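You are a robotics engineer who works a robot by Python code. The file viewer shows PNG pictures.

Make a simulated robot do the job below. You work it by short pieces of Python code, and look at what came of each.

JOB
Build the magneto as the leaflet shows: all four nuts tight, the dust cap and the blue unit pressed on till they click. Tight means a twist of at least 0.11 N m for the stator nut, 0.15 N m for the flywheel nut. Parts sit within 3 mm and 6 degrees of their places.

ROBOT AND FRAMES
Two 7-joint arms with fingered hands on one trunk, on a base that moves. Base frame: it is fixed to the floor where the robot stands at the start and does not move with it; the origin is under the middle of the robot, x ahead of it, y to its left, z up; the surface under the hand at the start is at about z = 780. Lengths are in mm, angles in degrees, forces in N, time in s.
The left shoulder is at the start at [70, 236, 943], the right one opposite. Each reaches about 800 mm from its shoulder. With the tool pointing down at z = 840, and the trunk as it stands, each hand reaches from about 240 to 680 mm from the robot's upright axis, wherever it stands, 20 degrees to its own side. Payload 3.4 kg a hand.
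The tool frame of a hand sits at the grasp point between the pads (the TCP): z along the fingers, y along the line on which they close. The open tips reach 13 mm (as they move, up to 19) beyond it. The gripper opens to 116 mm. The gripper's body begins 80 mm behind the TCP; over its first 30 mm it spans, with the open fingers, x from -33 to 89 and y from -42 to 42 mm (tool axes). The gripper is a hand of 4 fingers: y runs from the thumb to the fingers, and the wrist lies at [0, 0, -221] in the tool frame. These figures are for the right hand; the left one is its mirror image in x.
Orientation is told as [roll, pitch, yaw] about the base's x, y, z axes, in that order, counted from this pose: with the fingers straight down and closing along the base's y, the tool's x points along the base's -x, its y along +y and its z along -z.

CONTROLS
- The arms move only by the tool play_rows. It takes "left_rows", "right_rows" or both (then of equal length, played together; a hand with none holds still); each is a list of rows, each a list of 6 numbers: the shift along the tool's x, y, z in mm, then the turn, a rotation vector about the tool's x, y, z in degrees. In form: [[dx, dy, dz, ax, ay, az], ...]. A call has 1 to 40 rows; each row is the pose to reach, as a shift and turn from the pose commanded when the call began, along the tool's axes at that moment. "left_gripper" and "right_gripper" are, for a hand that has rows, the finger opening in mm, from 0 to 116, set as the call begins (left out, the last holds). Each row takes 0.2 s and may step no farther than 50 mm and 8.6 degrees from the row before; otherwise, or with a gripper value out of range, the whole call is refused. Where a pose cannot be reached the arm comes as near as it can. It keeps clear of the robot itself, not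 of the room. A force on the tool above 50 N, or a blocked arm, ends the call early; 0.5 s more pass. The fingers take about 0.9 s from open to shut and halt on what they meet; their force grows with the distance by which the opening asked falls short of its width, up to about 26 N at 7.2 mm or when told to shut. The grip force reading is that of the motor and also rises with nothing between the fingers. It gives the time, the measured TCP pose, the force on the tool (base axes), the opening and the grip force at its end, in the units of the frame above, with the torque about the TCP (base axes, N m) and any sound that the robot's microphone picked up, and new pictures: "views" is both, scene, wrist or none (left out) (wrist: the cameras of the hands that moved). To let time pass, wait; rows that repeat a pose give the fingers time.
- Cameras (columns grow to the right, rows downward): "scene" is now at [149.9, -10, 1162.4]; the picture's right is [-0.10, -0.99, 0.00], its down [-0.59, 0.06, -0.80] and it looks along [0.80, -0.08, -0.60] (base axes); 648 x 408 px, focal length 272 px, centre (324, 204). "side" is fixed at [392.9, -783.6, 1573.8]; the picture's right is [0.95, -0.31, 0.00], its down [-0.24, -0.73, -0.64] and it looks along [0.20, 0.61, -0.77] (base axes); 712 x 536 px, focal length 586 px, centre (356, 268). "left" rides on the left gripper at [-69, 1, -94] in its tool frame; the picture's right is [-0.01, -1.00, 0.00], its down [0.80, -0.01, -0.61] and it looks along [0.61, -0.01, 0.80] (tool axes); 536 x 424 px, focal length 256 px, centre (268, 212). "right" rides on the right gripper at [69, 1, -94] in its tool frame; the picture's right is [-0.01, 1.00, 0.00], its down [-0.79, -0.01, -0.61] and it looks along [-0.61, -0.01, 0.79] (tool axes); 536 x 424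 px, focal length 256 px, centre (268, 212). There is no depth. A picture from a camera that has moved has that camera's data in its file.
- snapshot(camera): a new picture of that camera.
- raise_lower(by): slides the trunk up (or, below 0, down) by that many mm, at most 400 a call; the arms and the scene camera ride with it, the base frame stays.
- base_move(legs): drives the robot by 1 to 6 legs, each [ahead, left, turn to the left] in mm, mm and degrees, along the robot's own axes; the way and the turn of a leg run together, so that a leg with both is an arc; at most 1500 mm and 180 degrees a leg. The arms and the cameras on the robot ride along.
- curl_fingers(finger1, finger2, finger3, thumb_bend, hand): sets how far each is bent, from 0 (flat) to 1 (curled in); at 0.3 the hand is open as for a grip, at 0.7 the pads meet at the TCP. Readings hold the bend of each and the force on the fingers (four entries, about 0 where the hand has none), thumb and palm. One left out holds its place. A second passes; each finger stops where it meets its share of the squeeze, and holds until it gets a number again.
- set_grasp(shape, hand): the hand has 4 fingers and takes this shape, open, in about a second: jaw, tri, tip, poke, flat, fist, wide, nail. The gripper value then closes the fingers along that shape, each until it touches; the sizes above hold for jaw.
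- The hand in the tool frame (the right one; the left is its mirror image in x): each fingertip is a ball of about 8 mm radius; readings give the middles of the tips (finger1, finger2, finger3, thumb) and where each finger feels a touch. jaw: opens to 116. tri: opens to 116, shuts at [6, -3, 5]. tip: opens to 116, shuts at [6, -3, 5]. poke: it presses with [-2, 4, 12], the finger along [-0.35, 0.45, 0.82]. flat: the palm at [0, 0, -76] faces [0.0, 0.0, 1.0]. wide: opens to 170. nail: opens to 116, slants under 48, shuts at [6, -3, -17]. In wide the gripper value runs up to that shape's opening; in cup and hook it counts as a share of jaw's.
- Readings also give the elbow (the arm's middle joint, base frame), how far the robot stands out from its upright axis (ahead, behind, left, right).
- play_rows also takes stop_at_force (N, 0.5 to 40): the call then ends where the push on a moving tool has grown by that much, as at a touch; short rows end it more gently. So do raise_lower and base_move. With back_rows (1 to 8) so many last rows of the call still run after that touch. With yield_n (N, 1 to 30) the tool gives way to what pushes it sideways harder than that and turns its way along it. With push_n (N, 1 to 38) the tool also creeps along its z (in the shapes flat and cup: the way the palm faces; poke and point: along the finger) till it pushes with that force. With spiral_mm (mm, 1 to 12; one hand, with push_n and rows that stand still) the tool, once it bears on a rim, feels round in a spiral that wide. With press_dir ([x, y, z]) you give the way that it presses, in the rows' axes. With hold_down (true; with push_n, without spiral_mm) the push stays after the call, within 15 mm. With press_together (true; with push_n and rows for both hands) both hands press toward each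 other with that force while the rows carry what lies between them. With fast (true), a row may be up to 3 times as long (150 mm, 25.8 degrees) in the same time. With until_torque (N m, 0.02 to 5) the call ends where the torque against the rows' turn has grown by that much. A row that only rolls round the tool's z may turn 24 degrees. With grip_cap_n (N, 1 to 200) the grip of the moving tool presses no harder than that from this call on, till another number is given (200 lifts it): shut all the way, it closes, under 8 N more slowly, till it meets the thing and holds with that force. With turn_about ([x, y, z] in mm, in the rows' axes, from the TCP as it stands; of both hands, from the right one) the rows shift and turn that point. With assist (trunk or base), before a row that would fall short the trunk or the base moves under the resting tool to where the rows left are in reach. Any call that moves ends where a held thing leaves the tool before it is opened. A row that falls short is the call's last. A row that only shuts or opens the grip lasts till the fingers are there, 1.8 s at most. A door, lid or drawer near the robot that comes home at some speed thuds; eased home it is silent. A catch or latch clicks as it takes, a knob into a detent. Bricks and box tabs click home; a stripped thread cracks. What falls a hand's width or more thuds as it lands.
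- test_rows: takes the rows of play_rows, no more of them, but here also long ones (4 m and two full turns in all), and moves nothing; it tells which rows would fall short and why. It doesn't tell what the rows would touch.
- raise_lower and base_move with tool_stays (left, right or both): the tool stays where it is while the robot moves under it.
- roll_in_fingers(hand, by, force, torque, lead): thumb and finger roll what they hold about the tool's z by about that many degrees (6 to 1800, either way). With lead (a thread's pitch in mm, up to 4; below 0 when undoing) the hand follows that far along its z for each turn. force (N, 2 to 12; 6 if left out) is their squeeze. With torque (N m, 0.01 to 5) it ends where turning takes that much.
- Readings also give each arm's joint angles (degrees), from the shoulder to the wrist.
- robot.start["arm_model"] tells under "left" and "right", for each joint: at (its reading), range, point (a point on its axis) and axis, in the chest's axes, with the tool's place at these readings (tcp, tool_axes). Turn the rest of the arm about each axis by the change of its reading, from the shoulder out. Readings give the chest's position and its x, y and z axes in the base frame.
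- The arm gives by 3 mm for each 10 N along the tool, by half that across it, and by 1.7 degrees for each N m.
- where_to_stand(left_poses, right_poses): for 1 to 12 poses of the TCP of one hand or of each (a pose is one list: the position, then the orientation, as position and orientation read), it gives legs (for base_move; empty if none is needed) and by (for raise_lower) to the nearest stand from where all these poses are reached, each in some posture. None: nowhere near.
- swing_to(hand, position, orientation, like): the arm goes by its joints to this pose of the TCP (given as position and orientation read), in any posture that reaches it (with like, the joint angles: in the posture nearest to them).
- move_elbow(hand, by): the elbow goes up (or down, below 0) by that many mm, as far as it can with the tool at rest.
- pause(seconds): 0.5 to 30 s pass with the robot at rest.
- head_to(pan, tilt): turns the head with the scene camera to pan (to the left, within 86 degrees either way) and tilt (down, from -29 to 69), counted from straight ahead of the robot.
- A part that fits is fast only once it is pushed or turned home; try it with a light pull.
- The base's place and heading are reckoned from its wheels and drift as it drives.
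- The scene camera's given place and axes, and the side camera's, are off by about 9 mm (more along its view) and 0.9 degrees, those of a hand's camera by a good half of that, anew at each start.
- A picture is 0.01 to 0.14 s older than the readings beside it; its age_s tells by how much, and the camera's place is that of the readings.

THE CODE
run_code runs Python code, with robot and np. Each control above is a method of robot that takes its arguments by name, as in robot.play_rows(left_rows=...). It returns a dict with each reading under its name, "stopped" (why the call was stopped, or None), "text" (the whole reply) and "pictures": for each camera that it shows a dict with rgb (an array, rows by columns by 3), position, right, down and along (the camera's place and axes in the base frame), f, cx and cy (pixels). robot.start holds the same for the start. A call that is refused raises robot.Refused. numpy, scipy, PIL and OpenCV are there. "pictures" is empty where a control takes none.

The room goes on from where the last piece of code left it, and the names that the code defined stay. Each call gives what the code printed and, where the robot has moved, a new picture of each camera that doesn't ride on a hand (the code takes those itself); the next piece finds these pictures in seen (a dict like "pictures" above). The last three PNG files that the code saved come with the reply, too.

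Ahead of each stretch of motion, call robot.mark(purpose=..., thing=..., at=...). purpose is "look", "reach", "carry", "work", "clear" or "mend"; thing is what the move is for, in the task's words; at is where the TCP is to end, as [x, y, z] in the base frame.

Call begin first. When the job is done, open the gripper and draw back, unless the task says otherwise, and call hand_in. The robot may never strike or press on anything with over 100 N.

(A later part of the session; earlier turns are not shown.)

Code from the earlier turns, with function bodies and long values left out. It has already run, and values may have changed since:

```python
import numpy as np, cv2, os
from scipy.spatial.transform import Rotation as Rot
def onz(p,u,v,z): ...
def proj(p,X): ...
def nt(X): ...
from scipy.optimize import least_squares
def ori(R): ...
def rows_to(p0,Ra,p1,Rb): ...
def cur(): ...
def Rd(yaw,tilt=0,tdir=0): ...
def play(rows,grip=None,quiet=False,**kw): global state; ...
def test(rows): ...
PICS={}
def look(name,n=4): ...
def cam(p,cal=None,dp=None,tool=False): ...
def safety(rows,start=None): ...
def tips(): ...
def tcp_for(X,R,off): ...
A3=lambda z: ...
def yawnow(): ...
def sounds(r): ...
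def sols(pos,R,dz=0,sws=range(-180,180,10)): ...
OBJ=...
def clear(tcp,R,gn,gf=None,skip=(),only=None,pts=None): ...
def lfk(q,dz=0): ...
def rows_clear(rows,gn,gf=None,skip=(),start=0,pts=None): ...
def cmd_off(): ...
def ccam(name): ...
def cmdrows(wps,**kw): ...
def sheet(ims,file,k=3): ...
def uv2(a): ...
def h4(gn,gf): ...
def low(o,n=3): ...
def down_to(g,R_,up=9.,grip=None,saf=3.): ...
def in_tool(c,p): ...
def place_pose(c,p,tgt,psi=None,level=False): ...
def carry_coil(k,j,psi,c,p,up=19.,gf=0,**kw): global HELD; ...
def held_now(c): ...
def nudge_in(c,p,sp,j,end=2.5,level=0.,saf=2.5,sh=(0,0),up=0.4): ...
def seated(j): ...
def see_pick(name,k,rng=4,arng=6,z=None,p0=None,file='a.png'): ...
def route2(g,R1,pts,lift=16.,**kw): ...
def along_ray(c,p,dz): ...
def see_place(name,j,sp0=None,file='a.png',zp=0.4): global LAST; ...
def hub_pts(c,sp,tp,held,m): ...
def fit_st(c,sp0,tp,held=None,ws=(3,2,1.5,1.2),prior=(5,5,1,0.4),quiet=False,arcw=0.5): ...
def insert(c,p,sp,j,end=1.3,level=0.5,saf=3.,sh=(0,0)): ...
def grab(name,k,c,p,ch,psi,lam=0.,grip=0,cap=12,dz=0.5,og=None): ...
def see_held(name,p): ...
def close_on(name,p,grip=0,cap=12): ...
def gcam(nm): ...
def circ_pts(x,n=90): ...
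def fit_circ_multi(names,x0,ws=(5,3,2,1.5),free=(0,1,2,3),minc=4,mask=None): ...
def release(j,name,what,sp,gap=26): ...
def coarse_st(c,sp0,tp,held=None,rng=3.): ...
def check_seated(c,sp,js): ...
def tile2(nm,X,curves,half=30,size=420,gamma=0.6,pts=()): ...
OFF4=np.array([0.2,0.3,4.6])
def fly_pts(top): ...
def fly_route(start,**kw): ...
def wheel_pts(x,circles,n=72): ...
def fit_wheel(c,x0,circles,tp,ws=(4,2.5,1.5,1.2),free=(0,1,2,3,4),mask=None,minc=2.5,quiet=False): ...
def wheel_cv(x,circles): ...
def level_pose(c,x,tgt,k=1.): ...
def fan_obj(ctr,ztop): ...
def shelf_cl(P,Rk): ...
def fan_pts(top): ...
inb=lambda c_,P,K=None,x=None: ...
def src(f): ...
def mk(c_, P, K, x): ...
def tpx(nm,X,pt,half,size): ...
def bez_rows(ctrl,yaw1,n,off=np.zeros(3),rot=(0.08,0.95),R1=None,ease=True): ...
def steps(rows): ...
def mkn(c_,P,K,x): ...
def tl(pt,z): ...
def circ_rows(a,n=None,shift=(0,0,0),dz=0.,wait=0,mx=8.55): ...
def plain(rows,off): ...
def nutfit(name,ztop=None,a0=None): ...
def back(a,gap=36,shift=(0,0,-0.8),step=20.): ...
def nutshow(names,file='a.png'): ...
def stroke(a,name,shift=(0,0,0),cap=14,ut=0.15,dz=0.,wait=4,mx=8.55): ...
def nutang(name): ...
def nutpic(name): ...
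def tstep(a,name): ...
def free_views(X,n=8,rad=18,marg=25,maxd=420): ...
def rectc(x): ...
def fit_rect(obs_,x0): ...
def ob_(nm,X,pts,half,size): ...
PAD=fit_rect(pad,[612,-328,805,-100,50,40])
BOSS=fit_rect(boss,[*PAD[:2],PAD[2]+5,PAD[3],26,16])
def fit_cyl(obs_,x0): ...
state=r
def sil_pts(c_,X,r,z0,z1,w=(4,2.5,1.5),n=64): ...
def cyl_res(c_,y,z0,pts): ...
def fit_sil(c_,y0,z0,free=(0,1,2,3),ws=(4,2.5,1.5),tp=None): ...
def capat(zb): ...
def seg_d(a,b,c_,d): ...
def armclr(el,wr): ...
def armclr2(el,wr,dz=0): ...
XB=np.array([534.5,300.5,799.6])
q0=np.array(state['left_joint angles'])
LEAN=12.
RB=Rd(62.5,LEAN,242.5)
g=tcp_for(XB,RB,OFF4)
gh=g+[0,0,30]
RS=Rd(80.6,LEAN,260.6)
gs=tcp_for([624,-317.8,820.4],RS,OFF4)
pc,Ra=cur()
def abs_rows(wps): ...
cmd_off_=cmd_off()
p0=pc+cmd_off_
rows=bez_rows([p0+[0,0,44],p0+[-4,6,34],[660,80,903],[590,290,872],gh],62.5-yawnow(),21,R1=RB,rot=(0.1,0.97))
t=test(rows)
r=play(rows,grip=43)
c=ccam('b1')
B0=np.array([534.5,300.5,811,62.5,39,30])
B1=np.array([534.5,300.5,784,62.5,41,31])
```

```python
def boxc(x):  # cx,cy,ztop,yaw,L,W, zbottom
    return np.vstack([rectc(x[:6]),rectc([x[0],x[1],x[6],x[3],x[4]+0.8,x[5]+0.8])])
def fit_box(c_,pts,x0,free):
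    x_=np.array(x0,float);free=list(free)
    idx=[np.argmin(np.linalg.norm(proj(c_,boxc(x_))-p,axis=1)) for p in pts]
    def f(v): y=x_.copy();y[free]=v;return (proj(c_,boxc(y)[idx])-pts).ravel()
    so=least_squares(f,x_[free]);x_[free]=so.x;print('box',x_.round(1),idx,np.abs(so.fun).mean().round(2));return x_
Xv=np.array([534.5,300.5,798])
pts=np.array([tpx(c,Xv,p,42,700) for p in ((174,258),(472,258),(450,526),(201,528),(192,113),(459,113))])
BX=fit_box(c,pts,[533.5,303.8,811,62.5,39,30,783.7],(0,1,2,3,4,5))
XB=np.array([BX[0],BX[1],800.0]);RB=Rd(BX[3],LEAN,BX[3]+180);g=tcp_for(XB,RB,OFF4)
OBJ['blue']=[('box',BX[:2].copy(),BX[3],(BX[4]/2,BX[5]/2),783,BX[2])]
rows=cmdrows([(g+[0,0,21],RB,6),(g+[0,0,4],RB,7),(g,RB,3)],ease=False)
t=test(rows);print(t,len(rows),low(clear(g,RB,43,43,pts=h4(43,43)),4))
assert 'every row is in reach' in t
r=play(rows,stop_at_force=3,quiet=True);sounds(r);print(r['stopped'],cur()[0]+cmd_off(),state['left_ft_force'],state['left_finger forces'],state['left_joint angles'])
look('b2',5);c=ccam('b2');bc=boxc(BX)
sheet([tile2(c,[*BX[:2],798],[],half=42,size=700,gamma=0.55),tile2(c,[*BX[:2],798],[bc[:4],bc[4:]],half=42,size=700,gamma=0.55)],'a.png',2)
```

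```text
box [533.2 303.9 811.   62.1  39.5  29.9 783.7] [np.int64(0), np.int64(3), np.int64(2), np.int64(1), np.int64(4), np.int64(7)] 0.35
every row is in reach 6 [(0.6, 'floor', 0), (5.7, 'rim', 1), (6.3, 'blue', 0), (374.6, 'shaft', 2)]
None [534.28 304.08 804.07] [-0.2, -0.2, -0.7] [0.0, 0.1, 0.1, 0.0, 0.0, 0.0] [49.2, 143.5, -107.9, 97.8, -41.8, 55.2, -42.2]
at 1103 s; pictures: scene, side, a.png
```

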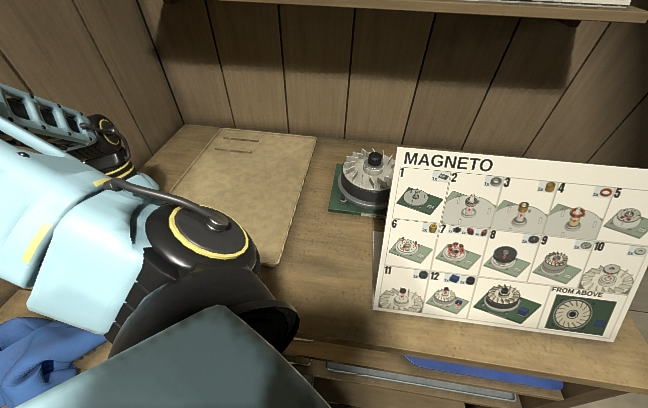

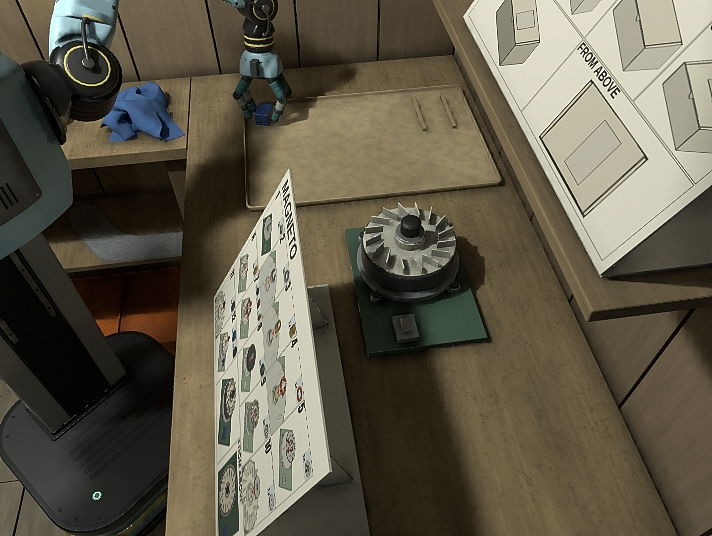

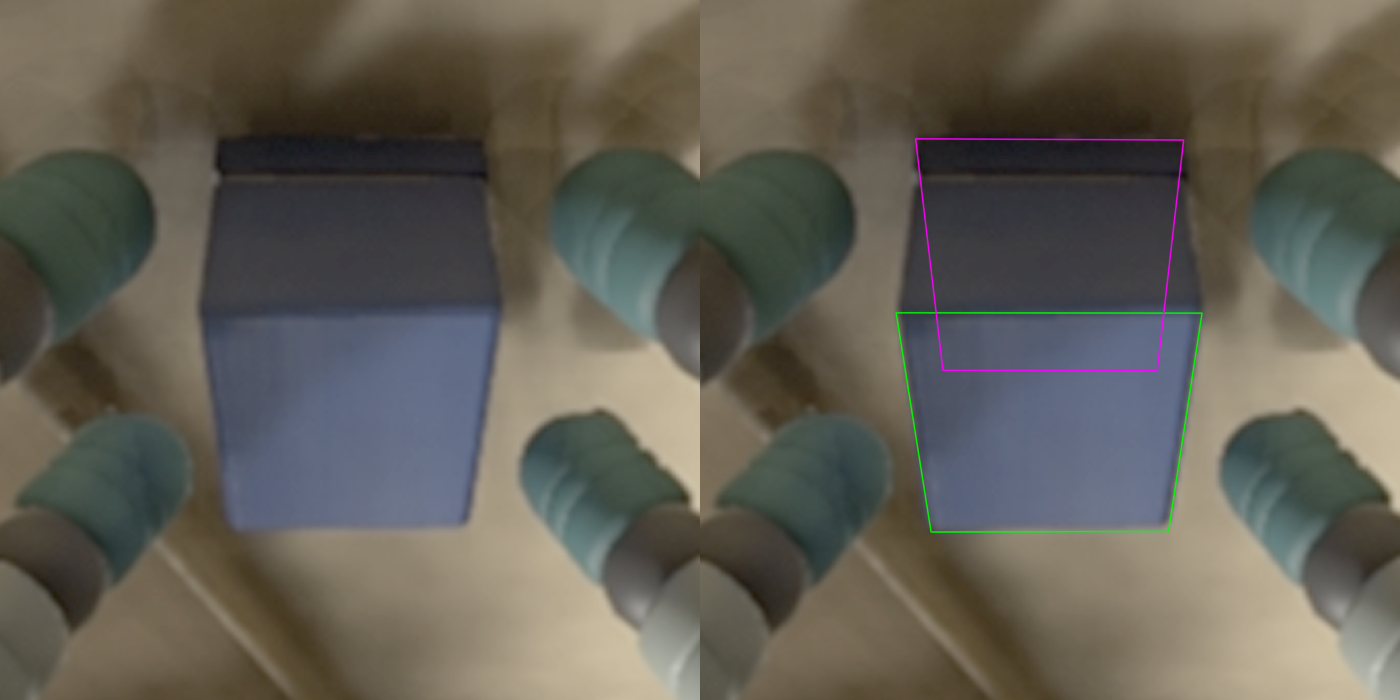

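```python
Xv=np.array([*BX[:2],798]);pts=np.array([tpx(c,Xv,p,42,700) for p in ((201,312),(500,310),(469,525),(230,528),(217,138),(484,137))])
BX2=fit_box(c,pts,BX,(0,1,2,3,6))
mid=c['tcp']+c['R']@OFF4;e=np.r_[BX2[:2]-mid[:2],0];print('offset',e,uv2(BX2[3])@e)
d=cur()[1].T@(e*0.7)
r=play([[*map(float,d),0,0,0]]*8,grip=0,grip_cap_n=9,quiet=True);sounds(r)
print(r['stopped'],cur()[0]+cmd_off(),state.get('left_mean force'),state['left_finger forces'],tips().tolist(),state.get('left_touch'),state['left_finger_gap'])
look('b3',5);c=ccam('b3');bc=boxc(BX2)
sheet([tile2(c,[*BX[:2],798],[],half=42,size=700,gamma=0.55),tile2(c,[*BX[:2],798],[bc[:4],bc[4:]],half=42,size=700,gamma=0.55)],'a.png',2)
```

```text
box [533.  303.1 809.9  62.1  39.5  29.9 782.3] [np.int64(0), np.int64(3), np.int64(2), np.int64(1), np.int64(4), np.int64(7)] 0.32
offset [-0.53 -0.07  0.  ] -0.31529196181495256
None [533.68 304.15 804.08] [-0.02, -0.06, 0.03] [7.6, 7.3, 7.3, 0.0, 7.6, 0.0] [[-19.0, 21.7, 4.4], [19.7, 22.5, 4.1], [18.2, -21.2, 3.9], [-18.7, -19.5, 4.3]] [[-18.5, 16.0, 4.0], [18.9, 15.9, 4.3], [19.3, -14.6, 4.1], [-18.5, -15.0, 4.2]] 28.6
at 1105 s; pictures: scene, side, a.png
```

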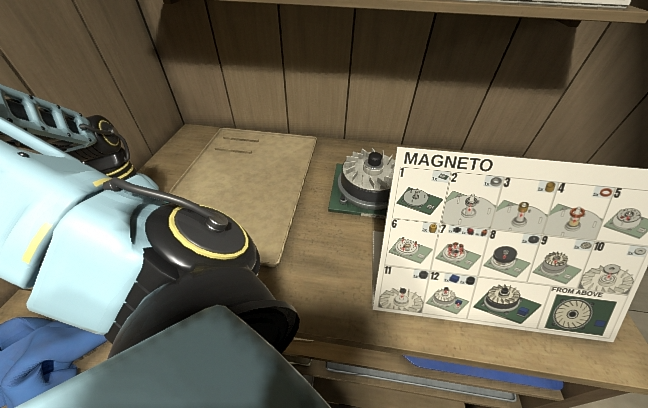

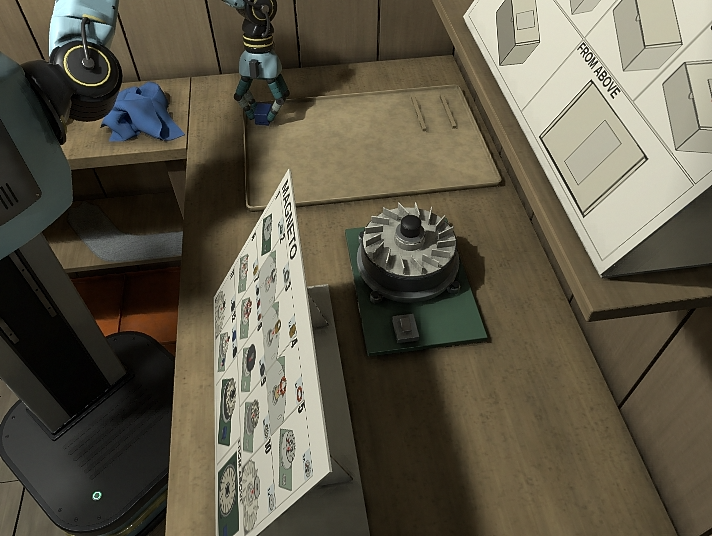

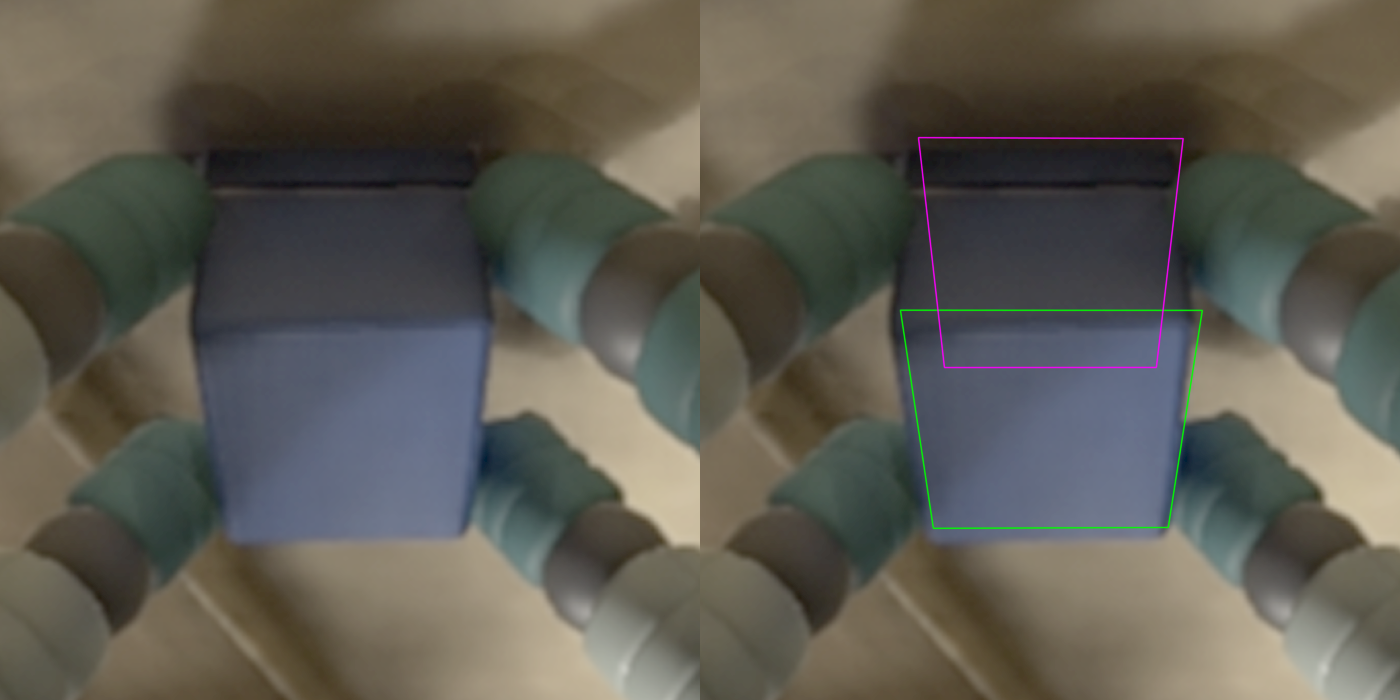

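```python
pts=np.array([tpx(c,Xv,p,42,700) for p in ((194,322),(493,321),(464,538),(228,541),(207,151),(475,150))])
BX3=fit_box(c,pts,BX2,(0,1,2,3,6))
BH=27.4
BO=c['R'].T@(np.array([BX3[0],BX3[1],BX3[2]-BH])-c['tcp']);print('bottom centre in tool',BO,'yaw diff',BX3[3]-yawnow())
Rb0=c['R'].T@Rot.from_euler('z',BX3[3],degrees=True).as_matrix()
held=np.array([[*(BO+Rb0@np.array([a,b,4.])),4.] for a in (-16,-8,0,8,16) for b in (-11.5,0,11.5)])
ptsB=np.vstack([h4(28,28)[0],held])
OBJ.pop('blue',None)
OBJ['socket']=[('box',PAD[:2].copy(),80.6,(22,17),780,804.6),('box',PAD[:2].copy(),80.6,(11.6,6.4),780,810.5)]
RS=Rd(80.6,LEAN,260.6);gs=tcp_for([624,-317.8,829.],RS,BO);print(gs)
p0=cur()[0]+cmd_off()
rows=bez_rows([p0+[0,0,70],[660,230,900],[660,0,950],[590,-170,935],[610,-330,945],gs],80.6-yawnow(),22,R1=RS)
print(steps(rows),safety(rows),test(rows))
pc,Ra=cur()
for i,r_ in enumerate(rows):
    p_=pc+cmd_off_*0+Ra@np.array(r_[:3]);R_=Ra@Rot.from_rotvec(np.radians(r_[3:])).as_matrix();wr=p_-R_[:,2]*221.4
    cl=[armclr(e,wr) for sw,q,e in sols(p_,R_,sws=(60,90,120,150))] if i>9 else []
    print(i,p_.round(0),low(clear(p_,R_,28,28,pts=(ptsB,np.zeros(len(ptsB),int))),2),min(cl) if cl else '')
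```

```text
box [532.1 303.1 811.2  62.6  39.5  29.9 784.2] [np.int64(0), np.int64(3), np.int64(2), np.int64(1), np.int64(4), np.int64(7)] 0.26
bottom centre in tool [-2.47  0.96 20.22] yaw diff 0.2667474465105286
[ 625.24 -316.19  849.29]
(np.float64(36.0), np.float64(1.0)) (48, 27) every row is in reach
0 [536. 305. 818.] [(14.4, 'floor', 0), (21.7, 'rim', 0)] 
1 [547. 294. 840.] [(36.1, 'floor', 0), (43.0, 'rim', 0)] 
2 [566. 271. 860.] [(56.3, 'floor', 0), (71.4, 'rim', 0)] 
3 [582. 243. 875.] [(71.0, 'floor', 0), (100.6, 'rim', 0)] 
4 [595. 211. 886.] [(82.6, 'floor', 0), (123.8, 'rim', 0)] 
5 [605. 178. 896.] [(92.1, 'floor', 0), (142.1, 'rim', 0)] 
6 [613. 144. 904.] [(100.0, 'floor', 0), (144.2, 'rim', 0)] 
7 [618. 109. 911.] [(106.7, 'floor', 0), (125.3, 'rim', 0)] 
8 [622.  74. 916.] [(112.1, 'rim', 0), (112.3, 'floor', 0)] 
9 [624.  38. 921.] [(107.4, 'rim', 0), (116.9, 'floor', 0)] 
10 [624.   2. 924.] [(102.4, 'fan', 0), (107.0, 'shaft', 0)] 273
11 [624. -34. 927.] [(74.3, 'fan', 0), (83.5, 'shaft', 0)] 246
12 [622. -70. 929.] [(53.5, 'fan', 0), (65.1, 'shaft', 0)] 221
13 [ 621. -105.  930.] [(39.8, 'fan', 0), (55.7, 'shaft', 0)] 197
14 [ 618. -141.  929.] [(36.5, 'shaft', 0), (38.3, 'fan', 0)] 174
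15 [ 616. -177.  928.] [(25.7, 'shaft', 0), (36.5, 'fan', 0)] 153
16 [ 614. -213.  924.] [(19.4, 'shaft', 0), (32.7, 'fan', 0)] 132
17 [ 614. -248.  917.] [(25.9, 'fan', 0), (34.5, 'shaft', 0)] 113
18 [ 615. -282.  905.] [(17.9, 'fan', 0), (33.2, 'shaft', 0)] 94
19 [ 619. -309.  882.] [(26.9, 'fan', 0), (28.6, 'shaft', 0)] 78
20 [ 623. -315.  860.] [(25.1, 'shaft', 0), (25.5, 'fan', 0)] 75
21 [ 625. -314.  849.] [(18.5, 'socket', 0), (20.8, 'shaft', 0)] 76
at 1105 s; pictures: scene, side
```

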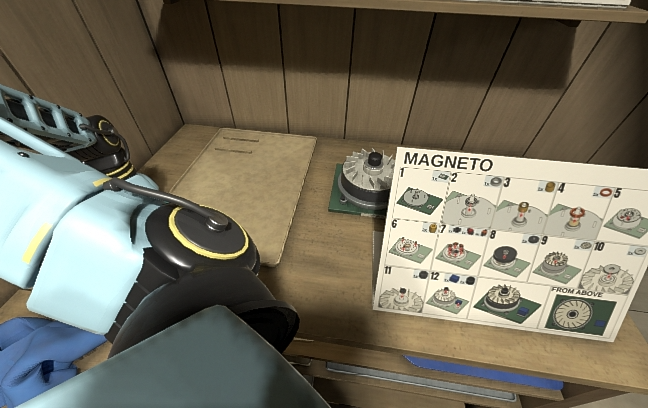

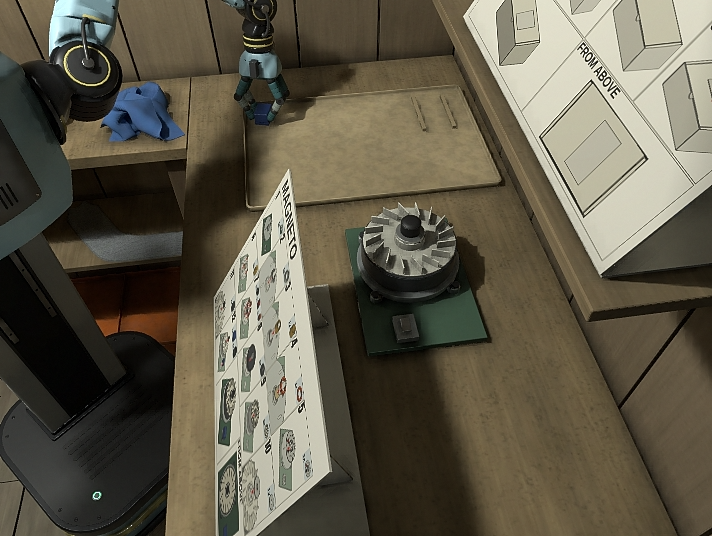

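```python
robot.mark(purpose='carry',thing='blue unit',at=[625.2,-316.2,825.])
r=play(rows);sounds(r);print(state['left_finger forces'],tips().tolist())
el=np.array(state['left_elbow']);print('forearm to leaflet',armclr(el,cur()[0]-cur()[1][:,2]*221.4))
look('b4',5);c=ccam('b4');print(c['tcp'],gs)
def heldbox(c_):
    o=c_['tcp']+c_['R']@BO;Rb=c_['R']@Rb0
    return [np.array([o+Rb@np.array([a*L/2,b*W/2,z]) for a,b in ((1,1),(-1,1),(-1,-1),(1,-1))]) for z,L,W in ((BH,39.5,29.9),(0,40.3,30.7))]
Xv=np.array([624,-317.8,822.])
sheet([tile2(c,Xv,[],half=46,size=750,gamma=0.55),tile2(c,Xv,heldbox(c)+[rectc(PAD),rectc(BOSS)],half=46,size=750,gamma=0.55)],'a.png',2)
```

```text
stopped: None | clock 1110.9 | position [624.6, -315.5, 851.9] | orientation [0.1, 12.1, 80.5] | ft_force [0.1, 0.0, -0.2] | moment [-0.03, -0.01, 0.03] | finger_gap 28.5 | grasp_force 8.1 | joint angles [-56.4, 141.4, 23.5, 70.3, -37.7, 54.0, 49.8] | elbow [487.3, -21.7, 1187.3]
    left_touch : [[-19.4, 15.9, 4.0], [17.6, 16.1, 3.7], [19.4, -15.4, 3.8], [-19.0, -15.4, 3.7]]
    left joints allow a turn about the tool's z of : [230.0, -120.0]
[7.4, 7.2, 7.1, 0.0, 7.5, 0.1] [[-19.0, 21.7, 4.4], [19.3, 21.4, 4.3], [18.2, -21.2, 3.9], [-18.7, -19.5, 4.3]]
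forearm to leaflet 101
[ 625.24 -316.28  852.14] [ 625.24 -316.19  849.29]
at 1111 s; pictures: scene, side, a.png
```

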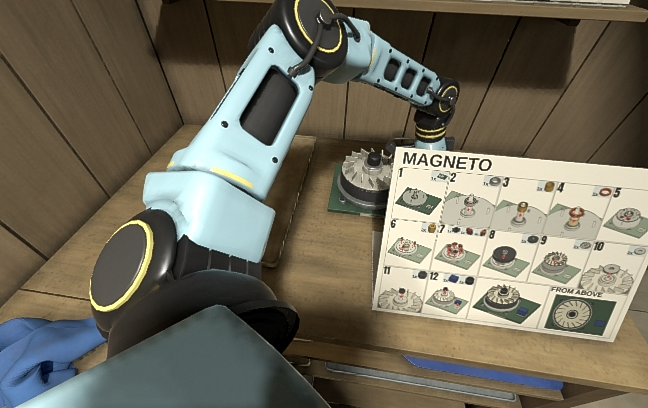

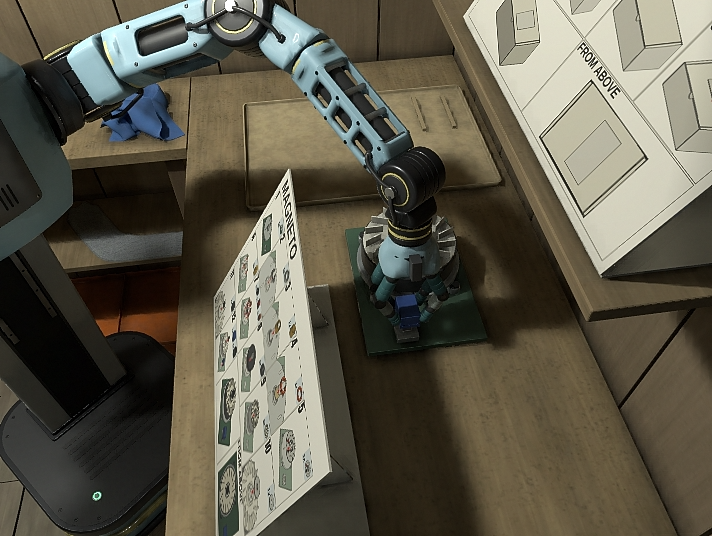

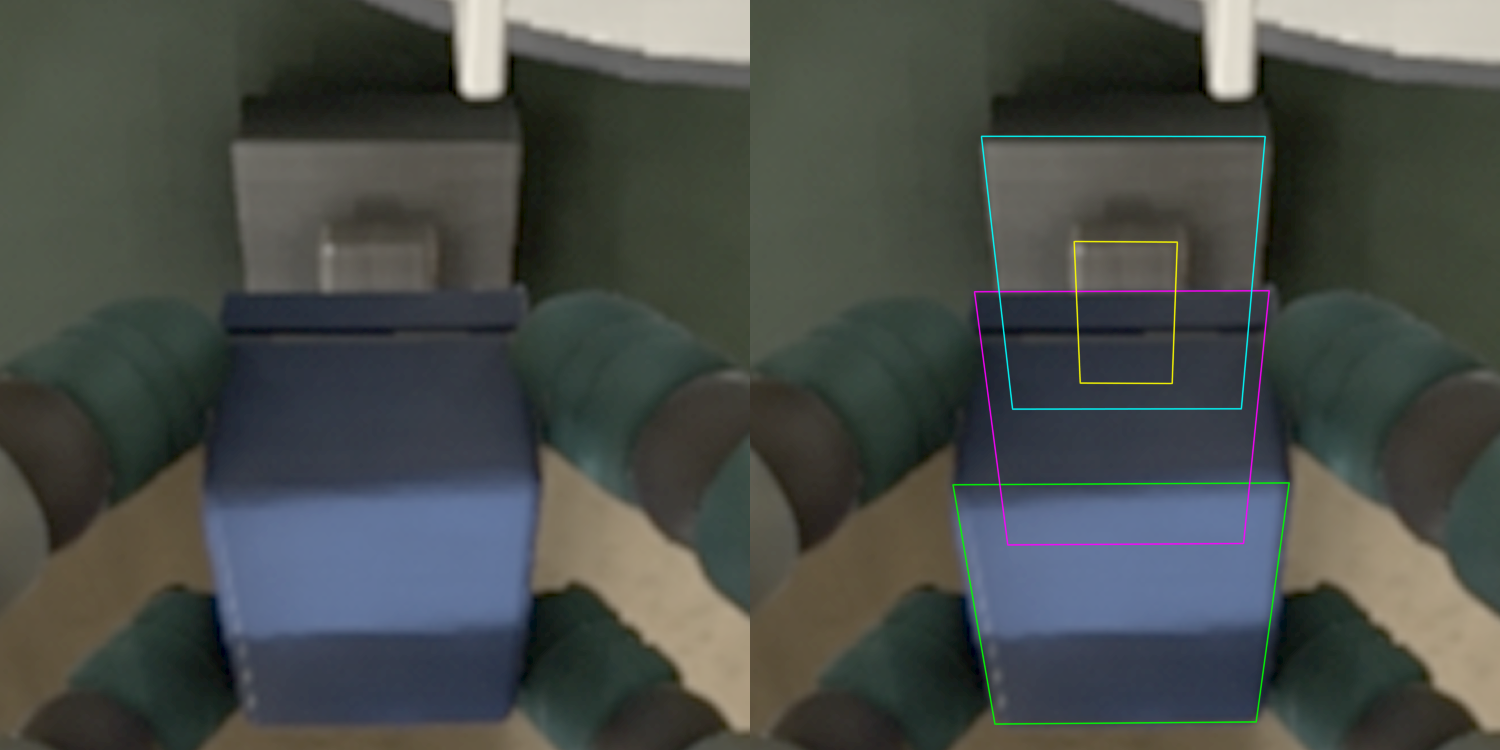

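```python
pp=[onz(c,*tpx(c,Xv,p,46,750),804.6) for p in ((232,142),(521,142))];u_=uv2(80.6)
print('pad near edge mid',np.mean(pp,0),'width',np.linalg.norm(pp[0]-pp[1]),'centre',np.mean(pp,0)-u_*21.85)
RS=cur()[1];XS2=np.array([624.1,-318.3])
def blueat(zb,xy=None): return tcp_for([*(XS2 if xy is None else xy),zb],RS,BO)
print(test(cmdrows([(blueat(795),RS,8)])))
rows=cmdrows([(blueat(818),RS,6),(blueat(813),RS,4)],ease=False)
r=play(rows,stop_at_force=3,quiet=True);sounds(r);print(r['stopped'],state['left_position'],state['left_ft_force'],state['left_joint angles'])
look('b5',5);c=ccam('b5');print('bottom centre',c['tcp']+c['R']@BO,ori(c['R']))
Xv=np.array([624,-317.8,812.])+u_*12
P2=PAD.copy();P2[:2]=XS2;P2[3]=80.6;B2=BOSS.copy();B2[:2]=XS2;B2[3]=80.6
sheet([tile2(c,Xv,[],half=30,size=750,gamma=0.55),tile2(c,Xv,heldbox(c)+[rectc(P2),rectc(B2)],half=30,size=750,gamma=0.55)],'a.png',2)
```

```text
pad near edge mid [ 627.75 -297.03  804.6 ] width 34.306579627999376 centre [ 624.18 -318.58  804.6 ]
every row is in reach
None [625.7, -315.7, 832.5] [-0.7, -0.7, -1.0] [-59.1, 141.6, 23.8, 69.5, -37.4, 52.1, 49.2]
bottom centre [ 623.97 -317.91  812.85] [ 0.07 12.09 80.46]
at 1112 s; pictures: scene, side, a.png
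```

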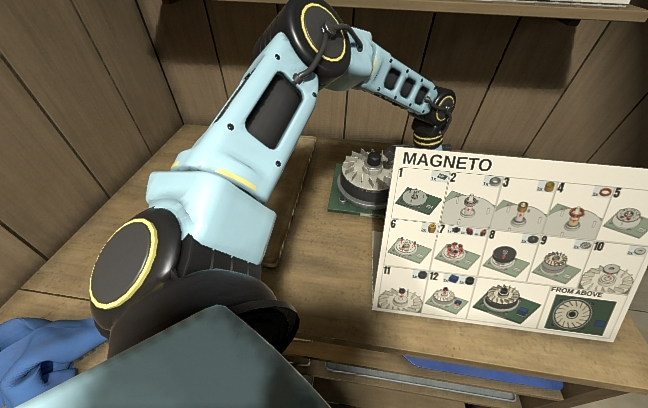

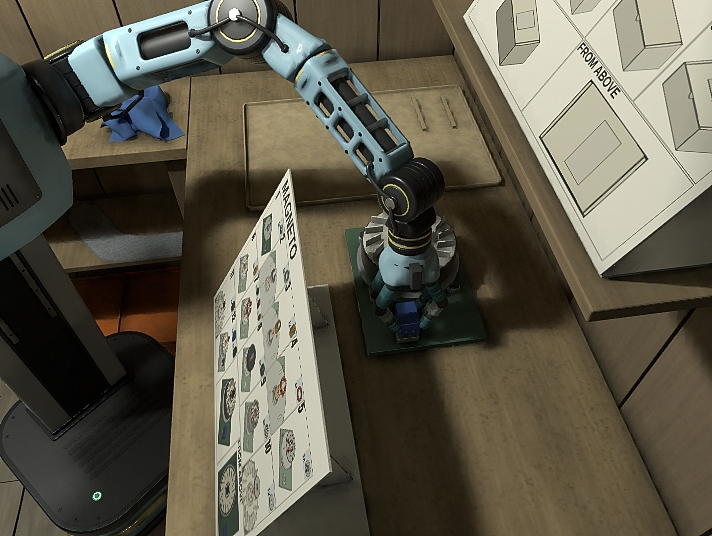

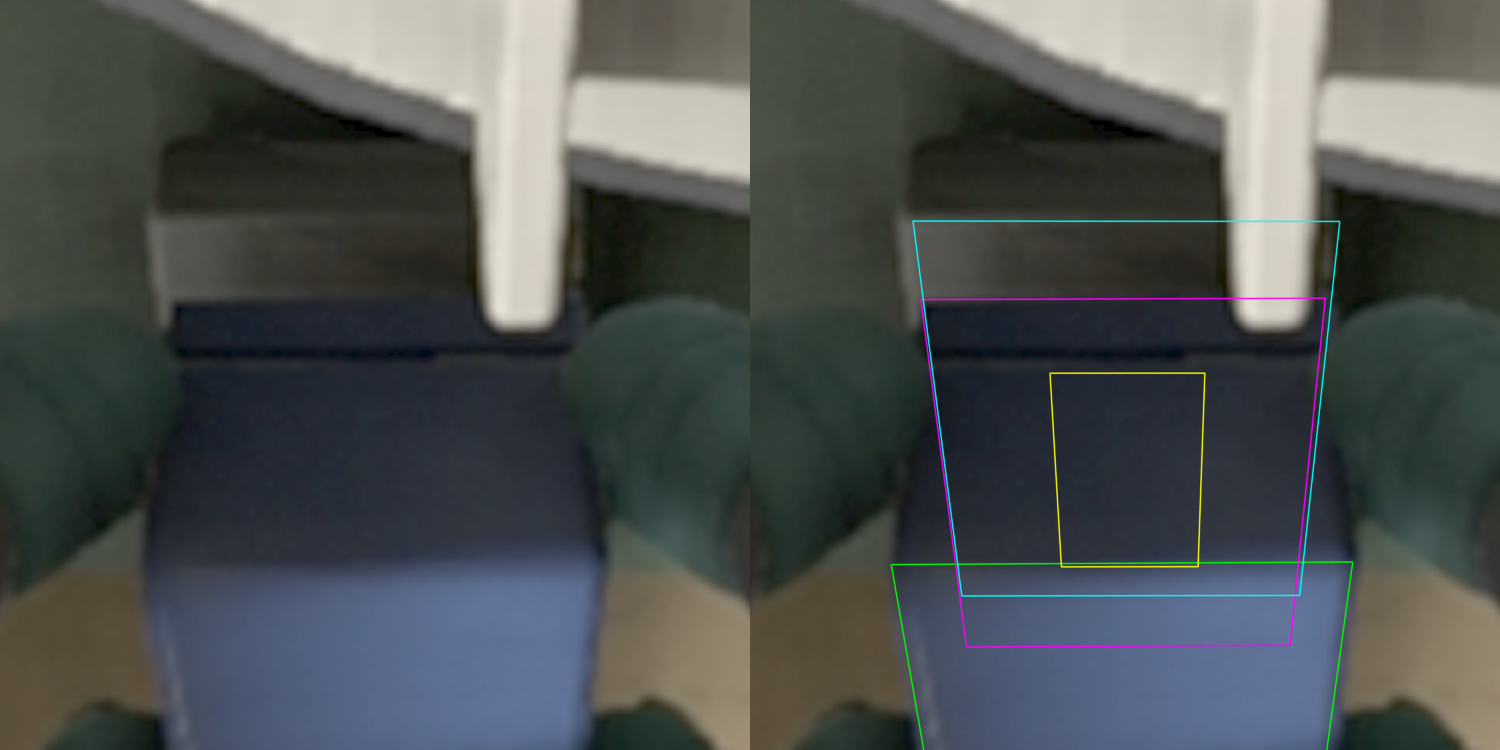

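```python
Ra=cur()[1];dxy=Ra[:,1]*0.95+u_*0.3;dxy[2]=0
def vrows(d,zs): 
    Ra=cur()[1];return [[*map(float,Ra.T@(np.array(d,float)+[0,0,-z])),0.,0.,0.] for z in zs]
r=play(vrows(dxy,(0.3,1.3,2.5,3.7,5,6.2,7.4,8.6)),stop_at_force=3,quiet=True);sounds(r)
pc=cur()[0]+cmd_off();print(r['stopped'],state['left_position'],'bottom',pc+cur()[1]@BO,state['left_ft_force'],state['left_moment'],state['left_finger forces'])
look('b6',5);c=ccam('b6')
sheet([tile2(c,Xv,[],half=30,size=750,gamma=0.5),tile2(c,Xv,heldbox(c)+[rectc(P2),rectc(B2)],half=30,size=750,gamma=0.5)],'a.png',2)
```

```text
stopped in row 8 (left hand): the force on the tool changed by as much as was asked; the commanded pose now lies on the row's line, as far along as the tool got [624.5, -315.2, 826.6] bottom [ 623.21 -317.91  805.85] [1.0, -0.5, 0.4] [-0.01, -0.05, -0.03] [7.5, 7.5, 7.6, 0.0, 8.1, 0.0]
at 1115 s; pictures: scene, side, a.png
```

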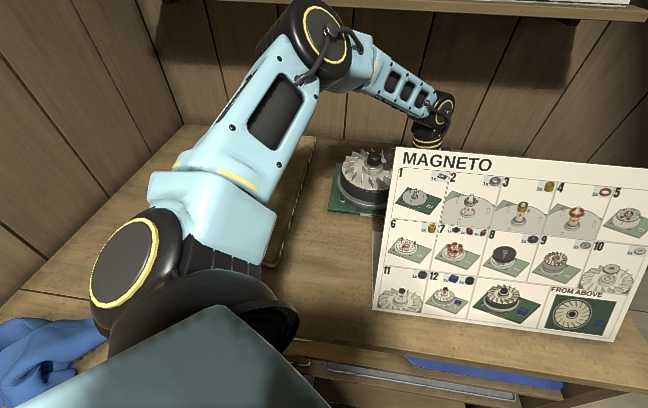

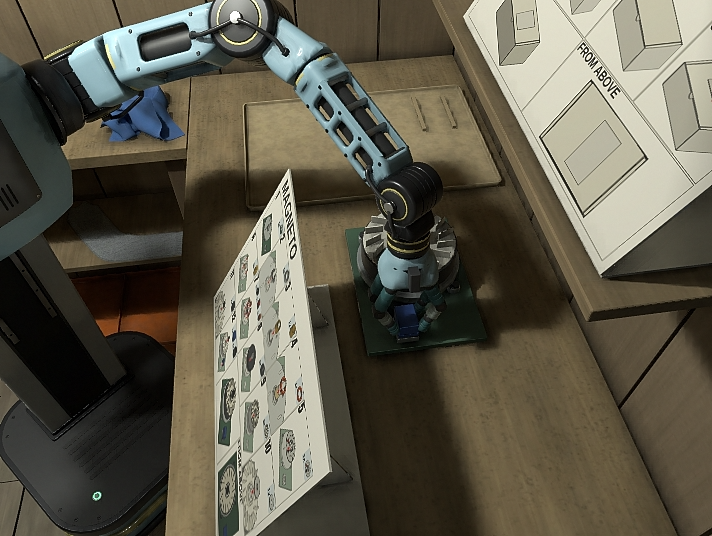

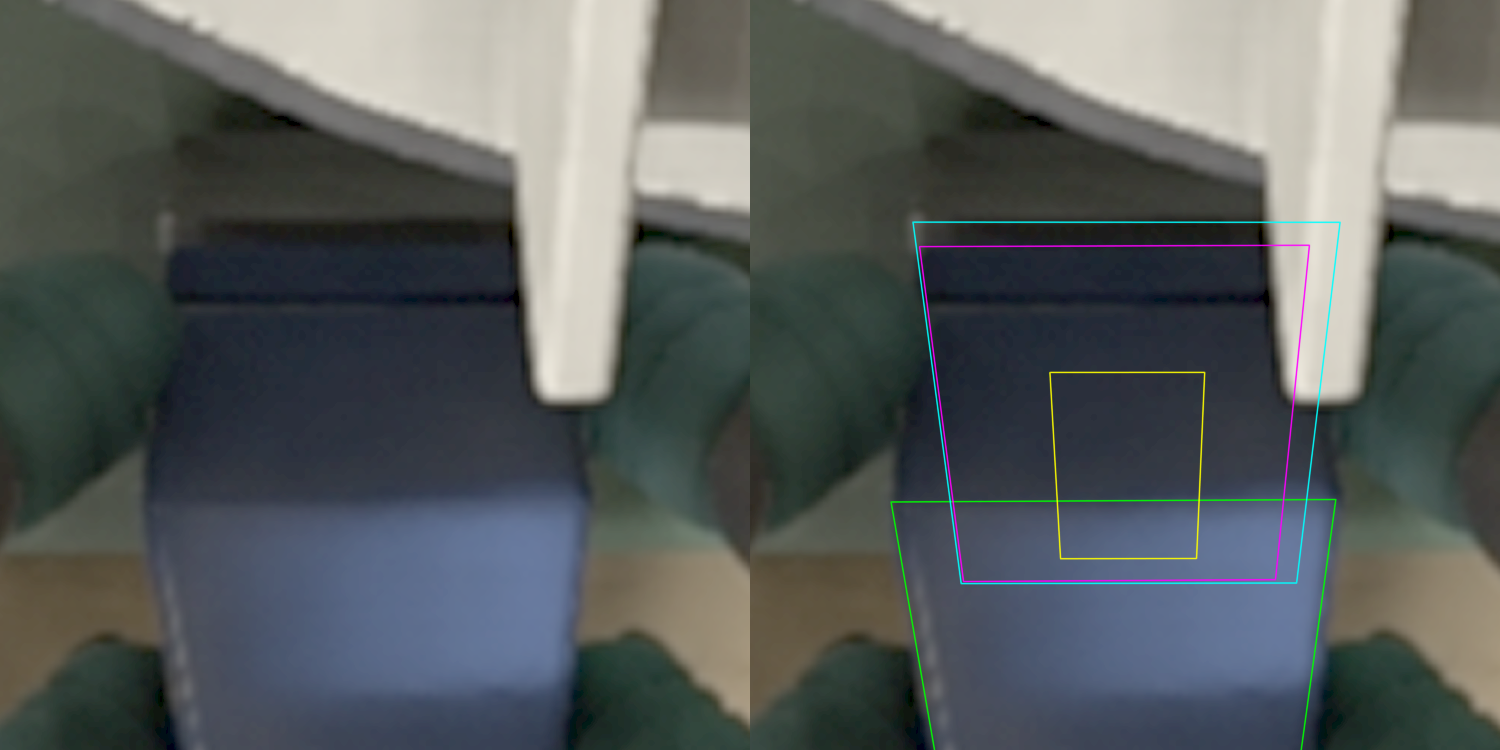

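```python
robot.mark(purpose='work',thing='blue unit',at=[624.7,-315.4,824.5])
r=play(vrows([0.35,-0.15,0],(0.5,1.5,2.5,3.5,4.5,5.5,6.5,7.5)),stop_at_force=18,grip=0,grip_cap_n=11,quiet=True);sounds(r)
pc=cur()[0]+cmd_off();print(r['stopped'],state['left_position'],'cmd',pc,state['left_ft_force'],state['left_moment'],state['left_finger forces'],state.get('left_touch'),r.get('heard'))
look('b7',5);c=cam(PICS['b7'])
sheet([tile2(cam(PICS['b6']),Xv,[],half=30,size=750,gamma=0.5),tile2(c,Xv,[],half=30,size=750,gamma=0.5)],'a.png',2)
```

```text
!! heard: snap
None [624.2, -314.8, 825.6] cmd [ 624.99 -316.28  819.14] [0.5, 0.8, 10.7] [0.05, -0.03, -0.03] [10.6, 10.2, 10.2, 0.1, 10.3, 0.0] [[-18.7, 16.1, 3.9], [18.8, 15.7, 3.7], [19.8, -14.9, 3.8], [-19.1, -14.9, 3.9]] snap
at 1117 s; pictures: scene, side, a.png
```

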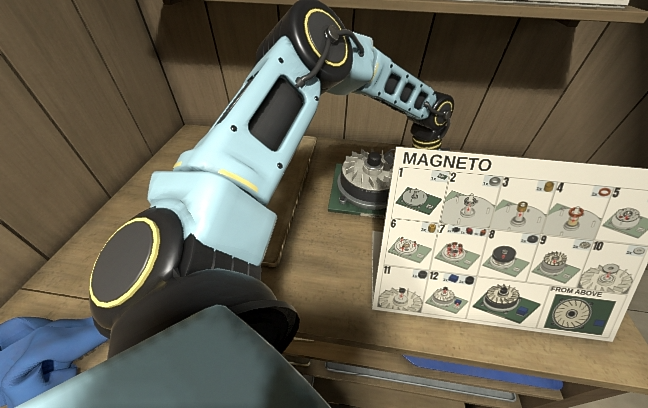

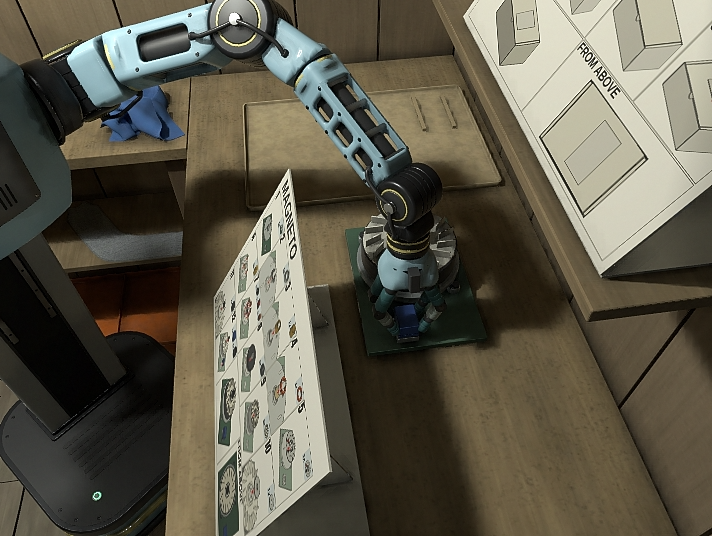

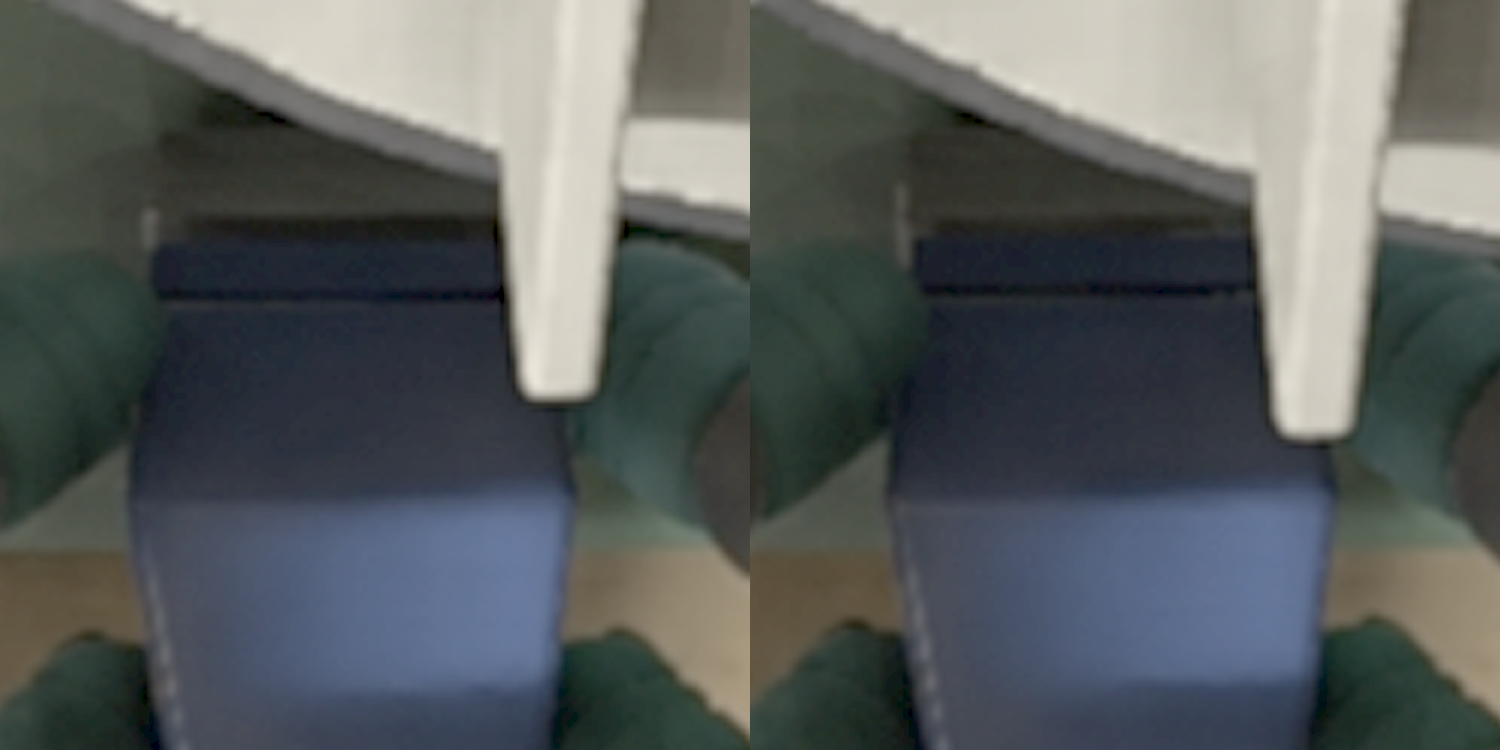

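```python
r=play(vrows([0,0,0],(-3.5,-6.5,-7.6,-8.6,-8.6,-8.6,-8.6)),quiet=True);sounds(r)
print(r['stopped'],state['left_position'],'cmd',cur()[0]+cmd_off(),state['left_ft_force'],state.get('left_mean force'),state['left_finger forces'],r.get('heard'))
look('b8',4)
sheet([tile2(cam(PICS[k]),Xv,[],half=30,size=500,gamma=0.5) for k in ('b6','b7','b8')],'a.png',3)
```

```text
None [623.8, -315.5, 826.3] cmd [ 625.06 -316.23  827.29] [-3.0, -1.1, -4.1] [-2.63, -0.78, -3.82] [9.8, 10.0, 8.9, 0.0, 8.8, 0.1] None
at 1118 s; pictures: scene, side, a.png
```

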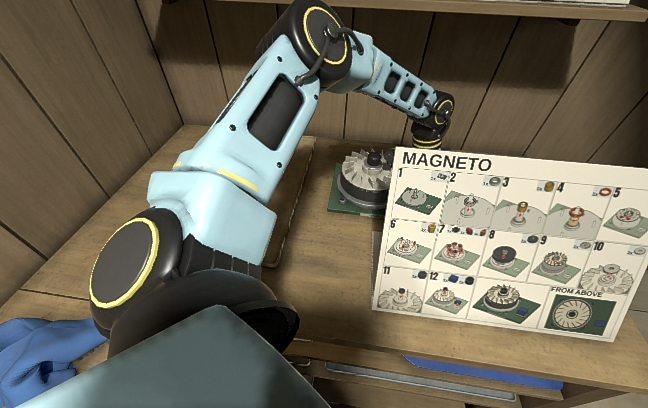

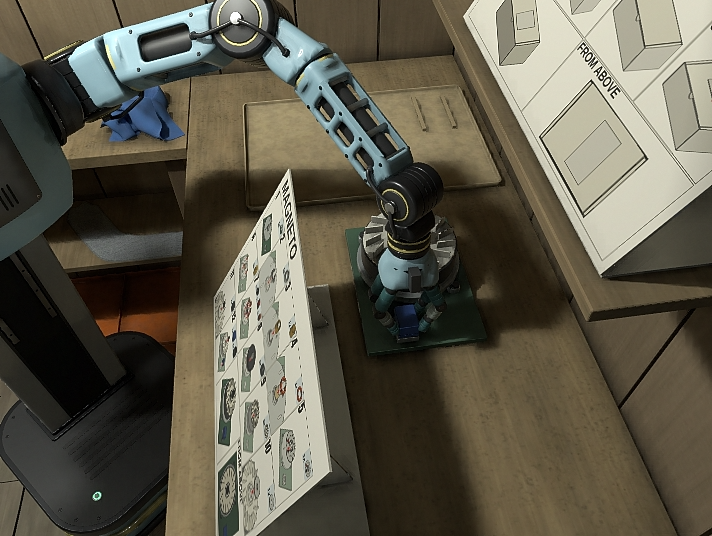

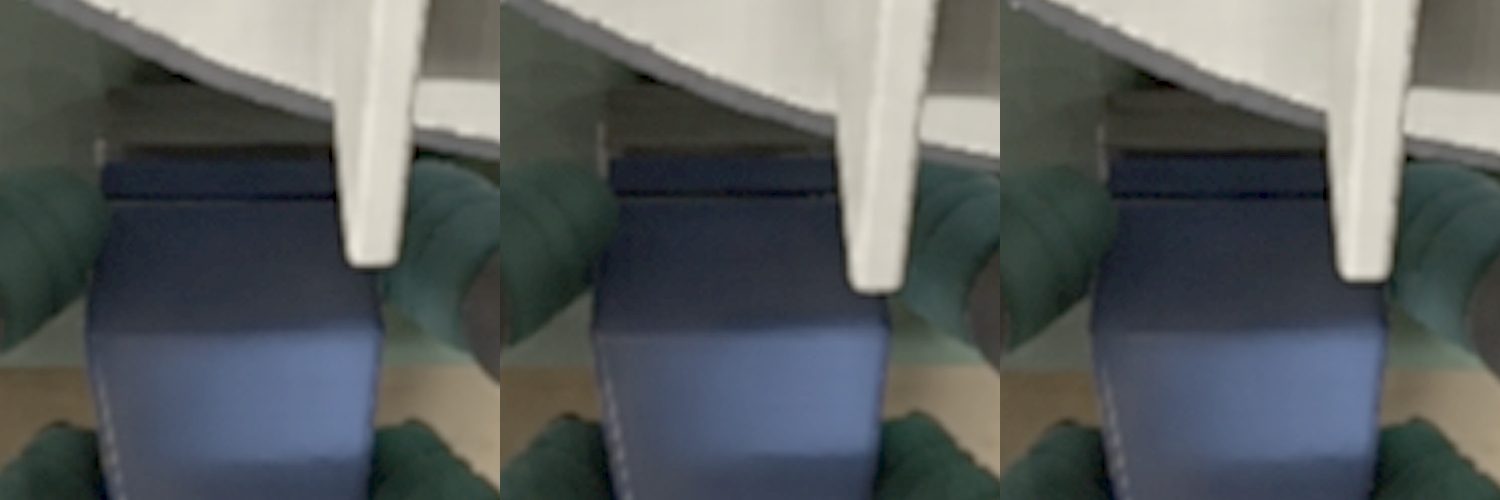

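```python
robot.mark(purpose='clear',thing='blue unit',at=[560.,80.,940.])
r=play(vrows([-0.6,0,0],(1.2,1.2,1.2,1.2)),grip=46,quiet=True);sounds(r)
print(r['stopped'],state['left_position'],state.get('left_mean force'),state['left_finger forces'],tips().tolist())
look('b9',5);c=ccam('b9')
P3=np.array([624,-317.9,804.6+BH,80.6,39.5,29.9,804.6]);bc=boxc(P3);Xv2=np.array([624,-317.8,818.])
sheet([tile2(c,Xv2,[],half=42,size=700,gamma=0.5),tile2(c,Xv2,[bc[:4],bc[4:],rectc(PAD)],half=42,size=700,gamma=0.5)],'a.png',2)
OBJ['blue']=[('box',np.array([624,-317.9]),80.6,(20,15.3),800,832.2)]
p0=cur()[0]+cmd_off();gend=np.array([590.,60.,935.])
rows=bez_rows([p0+[0,0,95],[598,-250,950],[600,-120,935],gend],0.,15,R1=Rd(80.6,4,260.6))
print(steps(rows),safety(rows),test(rows))
pc,Ra=cur()
for i,r_ in enumerate(rows):
    p_=pc+Ra@np.array(r_[:3]);R_=Ra@Rot.from_rotvec(np.radians(r_[3:])).as_matrix();wr=p_-R_[:,2]*221.4
    cl=[armclr(e,wr) for sw,q,e in sols(p_,R_,sws=(60,90,120,150))]
    print(i,p_.round(0),low(clear(p_,R_,46,46,pts=h4(46,46)),2),min(cl) if cl else '')
```

```text
None [625.0, -315.9, 826.5] [-0.21, 0.18, -0.37] [0.0, 0.0, 0.0, 0.0, 0.0, 0.1] [[-18.9, 31.4, 3.8], [18.8, 29.9, 3.7], [18.8, -30.5, 4.5], [-19.2, -29.9, 4.6]]
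(np.float64(33.6), np.float64(0.6)) (47, 13) every row is in reach
0 [ 625. -315.  840.] [(7.3, 'blue', 0), (20.6, 'socket', 0)] 76
1 [ 623. -311.  865.] [(18.6, 'blue', 3), (22.5, 'shaft', 3)] 76
2 [ 619. -295.  894.] [(17.3, 'fan', 3), (25.1, 'shaft', 3)] 85
3 [ 614. -270.  914.] [(23.7, 'fan', 3), (41.8, 'shaft', 3)] 99
4 [ 609. -239.  926.] [(29.4, 'shaft', 3), (35.8, 'fan', 3)] 114
5 [ 606. -206.  933.] [(23.4, 'shaft', 3), (43.4, 'fan', 3)] 129
6 [ 603. -173.  936.] [(35.5, 'shaft', 3), (45.9, 'fan', 3)] 144
7 [ 601. -139.  937.] [(44.0, 'shaft', 2), (47.7, 'fan', 3)] 160
8 [ 599. -106.  938.] [(53.0, 'fan', 2), (62.9, 'shaft', 2)] 176
9 [597. -72. 937.] [(60.6, 'fan', 2), (75.2, 'shaft', 2)] 194
10 [596. -39. 937.] [(79.4, 'fan', 2), (89.1, 'shaft', 2)] 214
11 [594.  -5. 936.] [(105.2, 'fan', 2), (111.1, 'shaft', 2)] 237
12 [593.  29. 936.] [(127.2, 'rim', 2), (134.2, 'fan', 2)] 261
13 [591.  50. 935.] [(128.2, 'rim', 1), (134.3, 'floor', 3)] 277
14 [591.  60. 935.] [(129.5, 'rim', 1), (134.3, 'floor', 0)] 285
at 1119 s; pictures: scene, side, a.png
```

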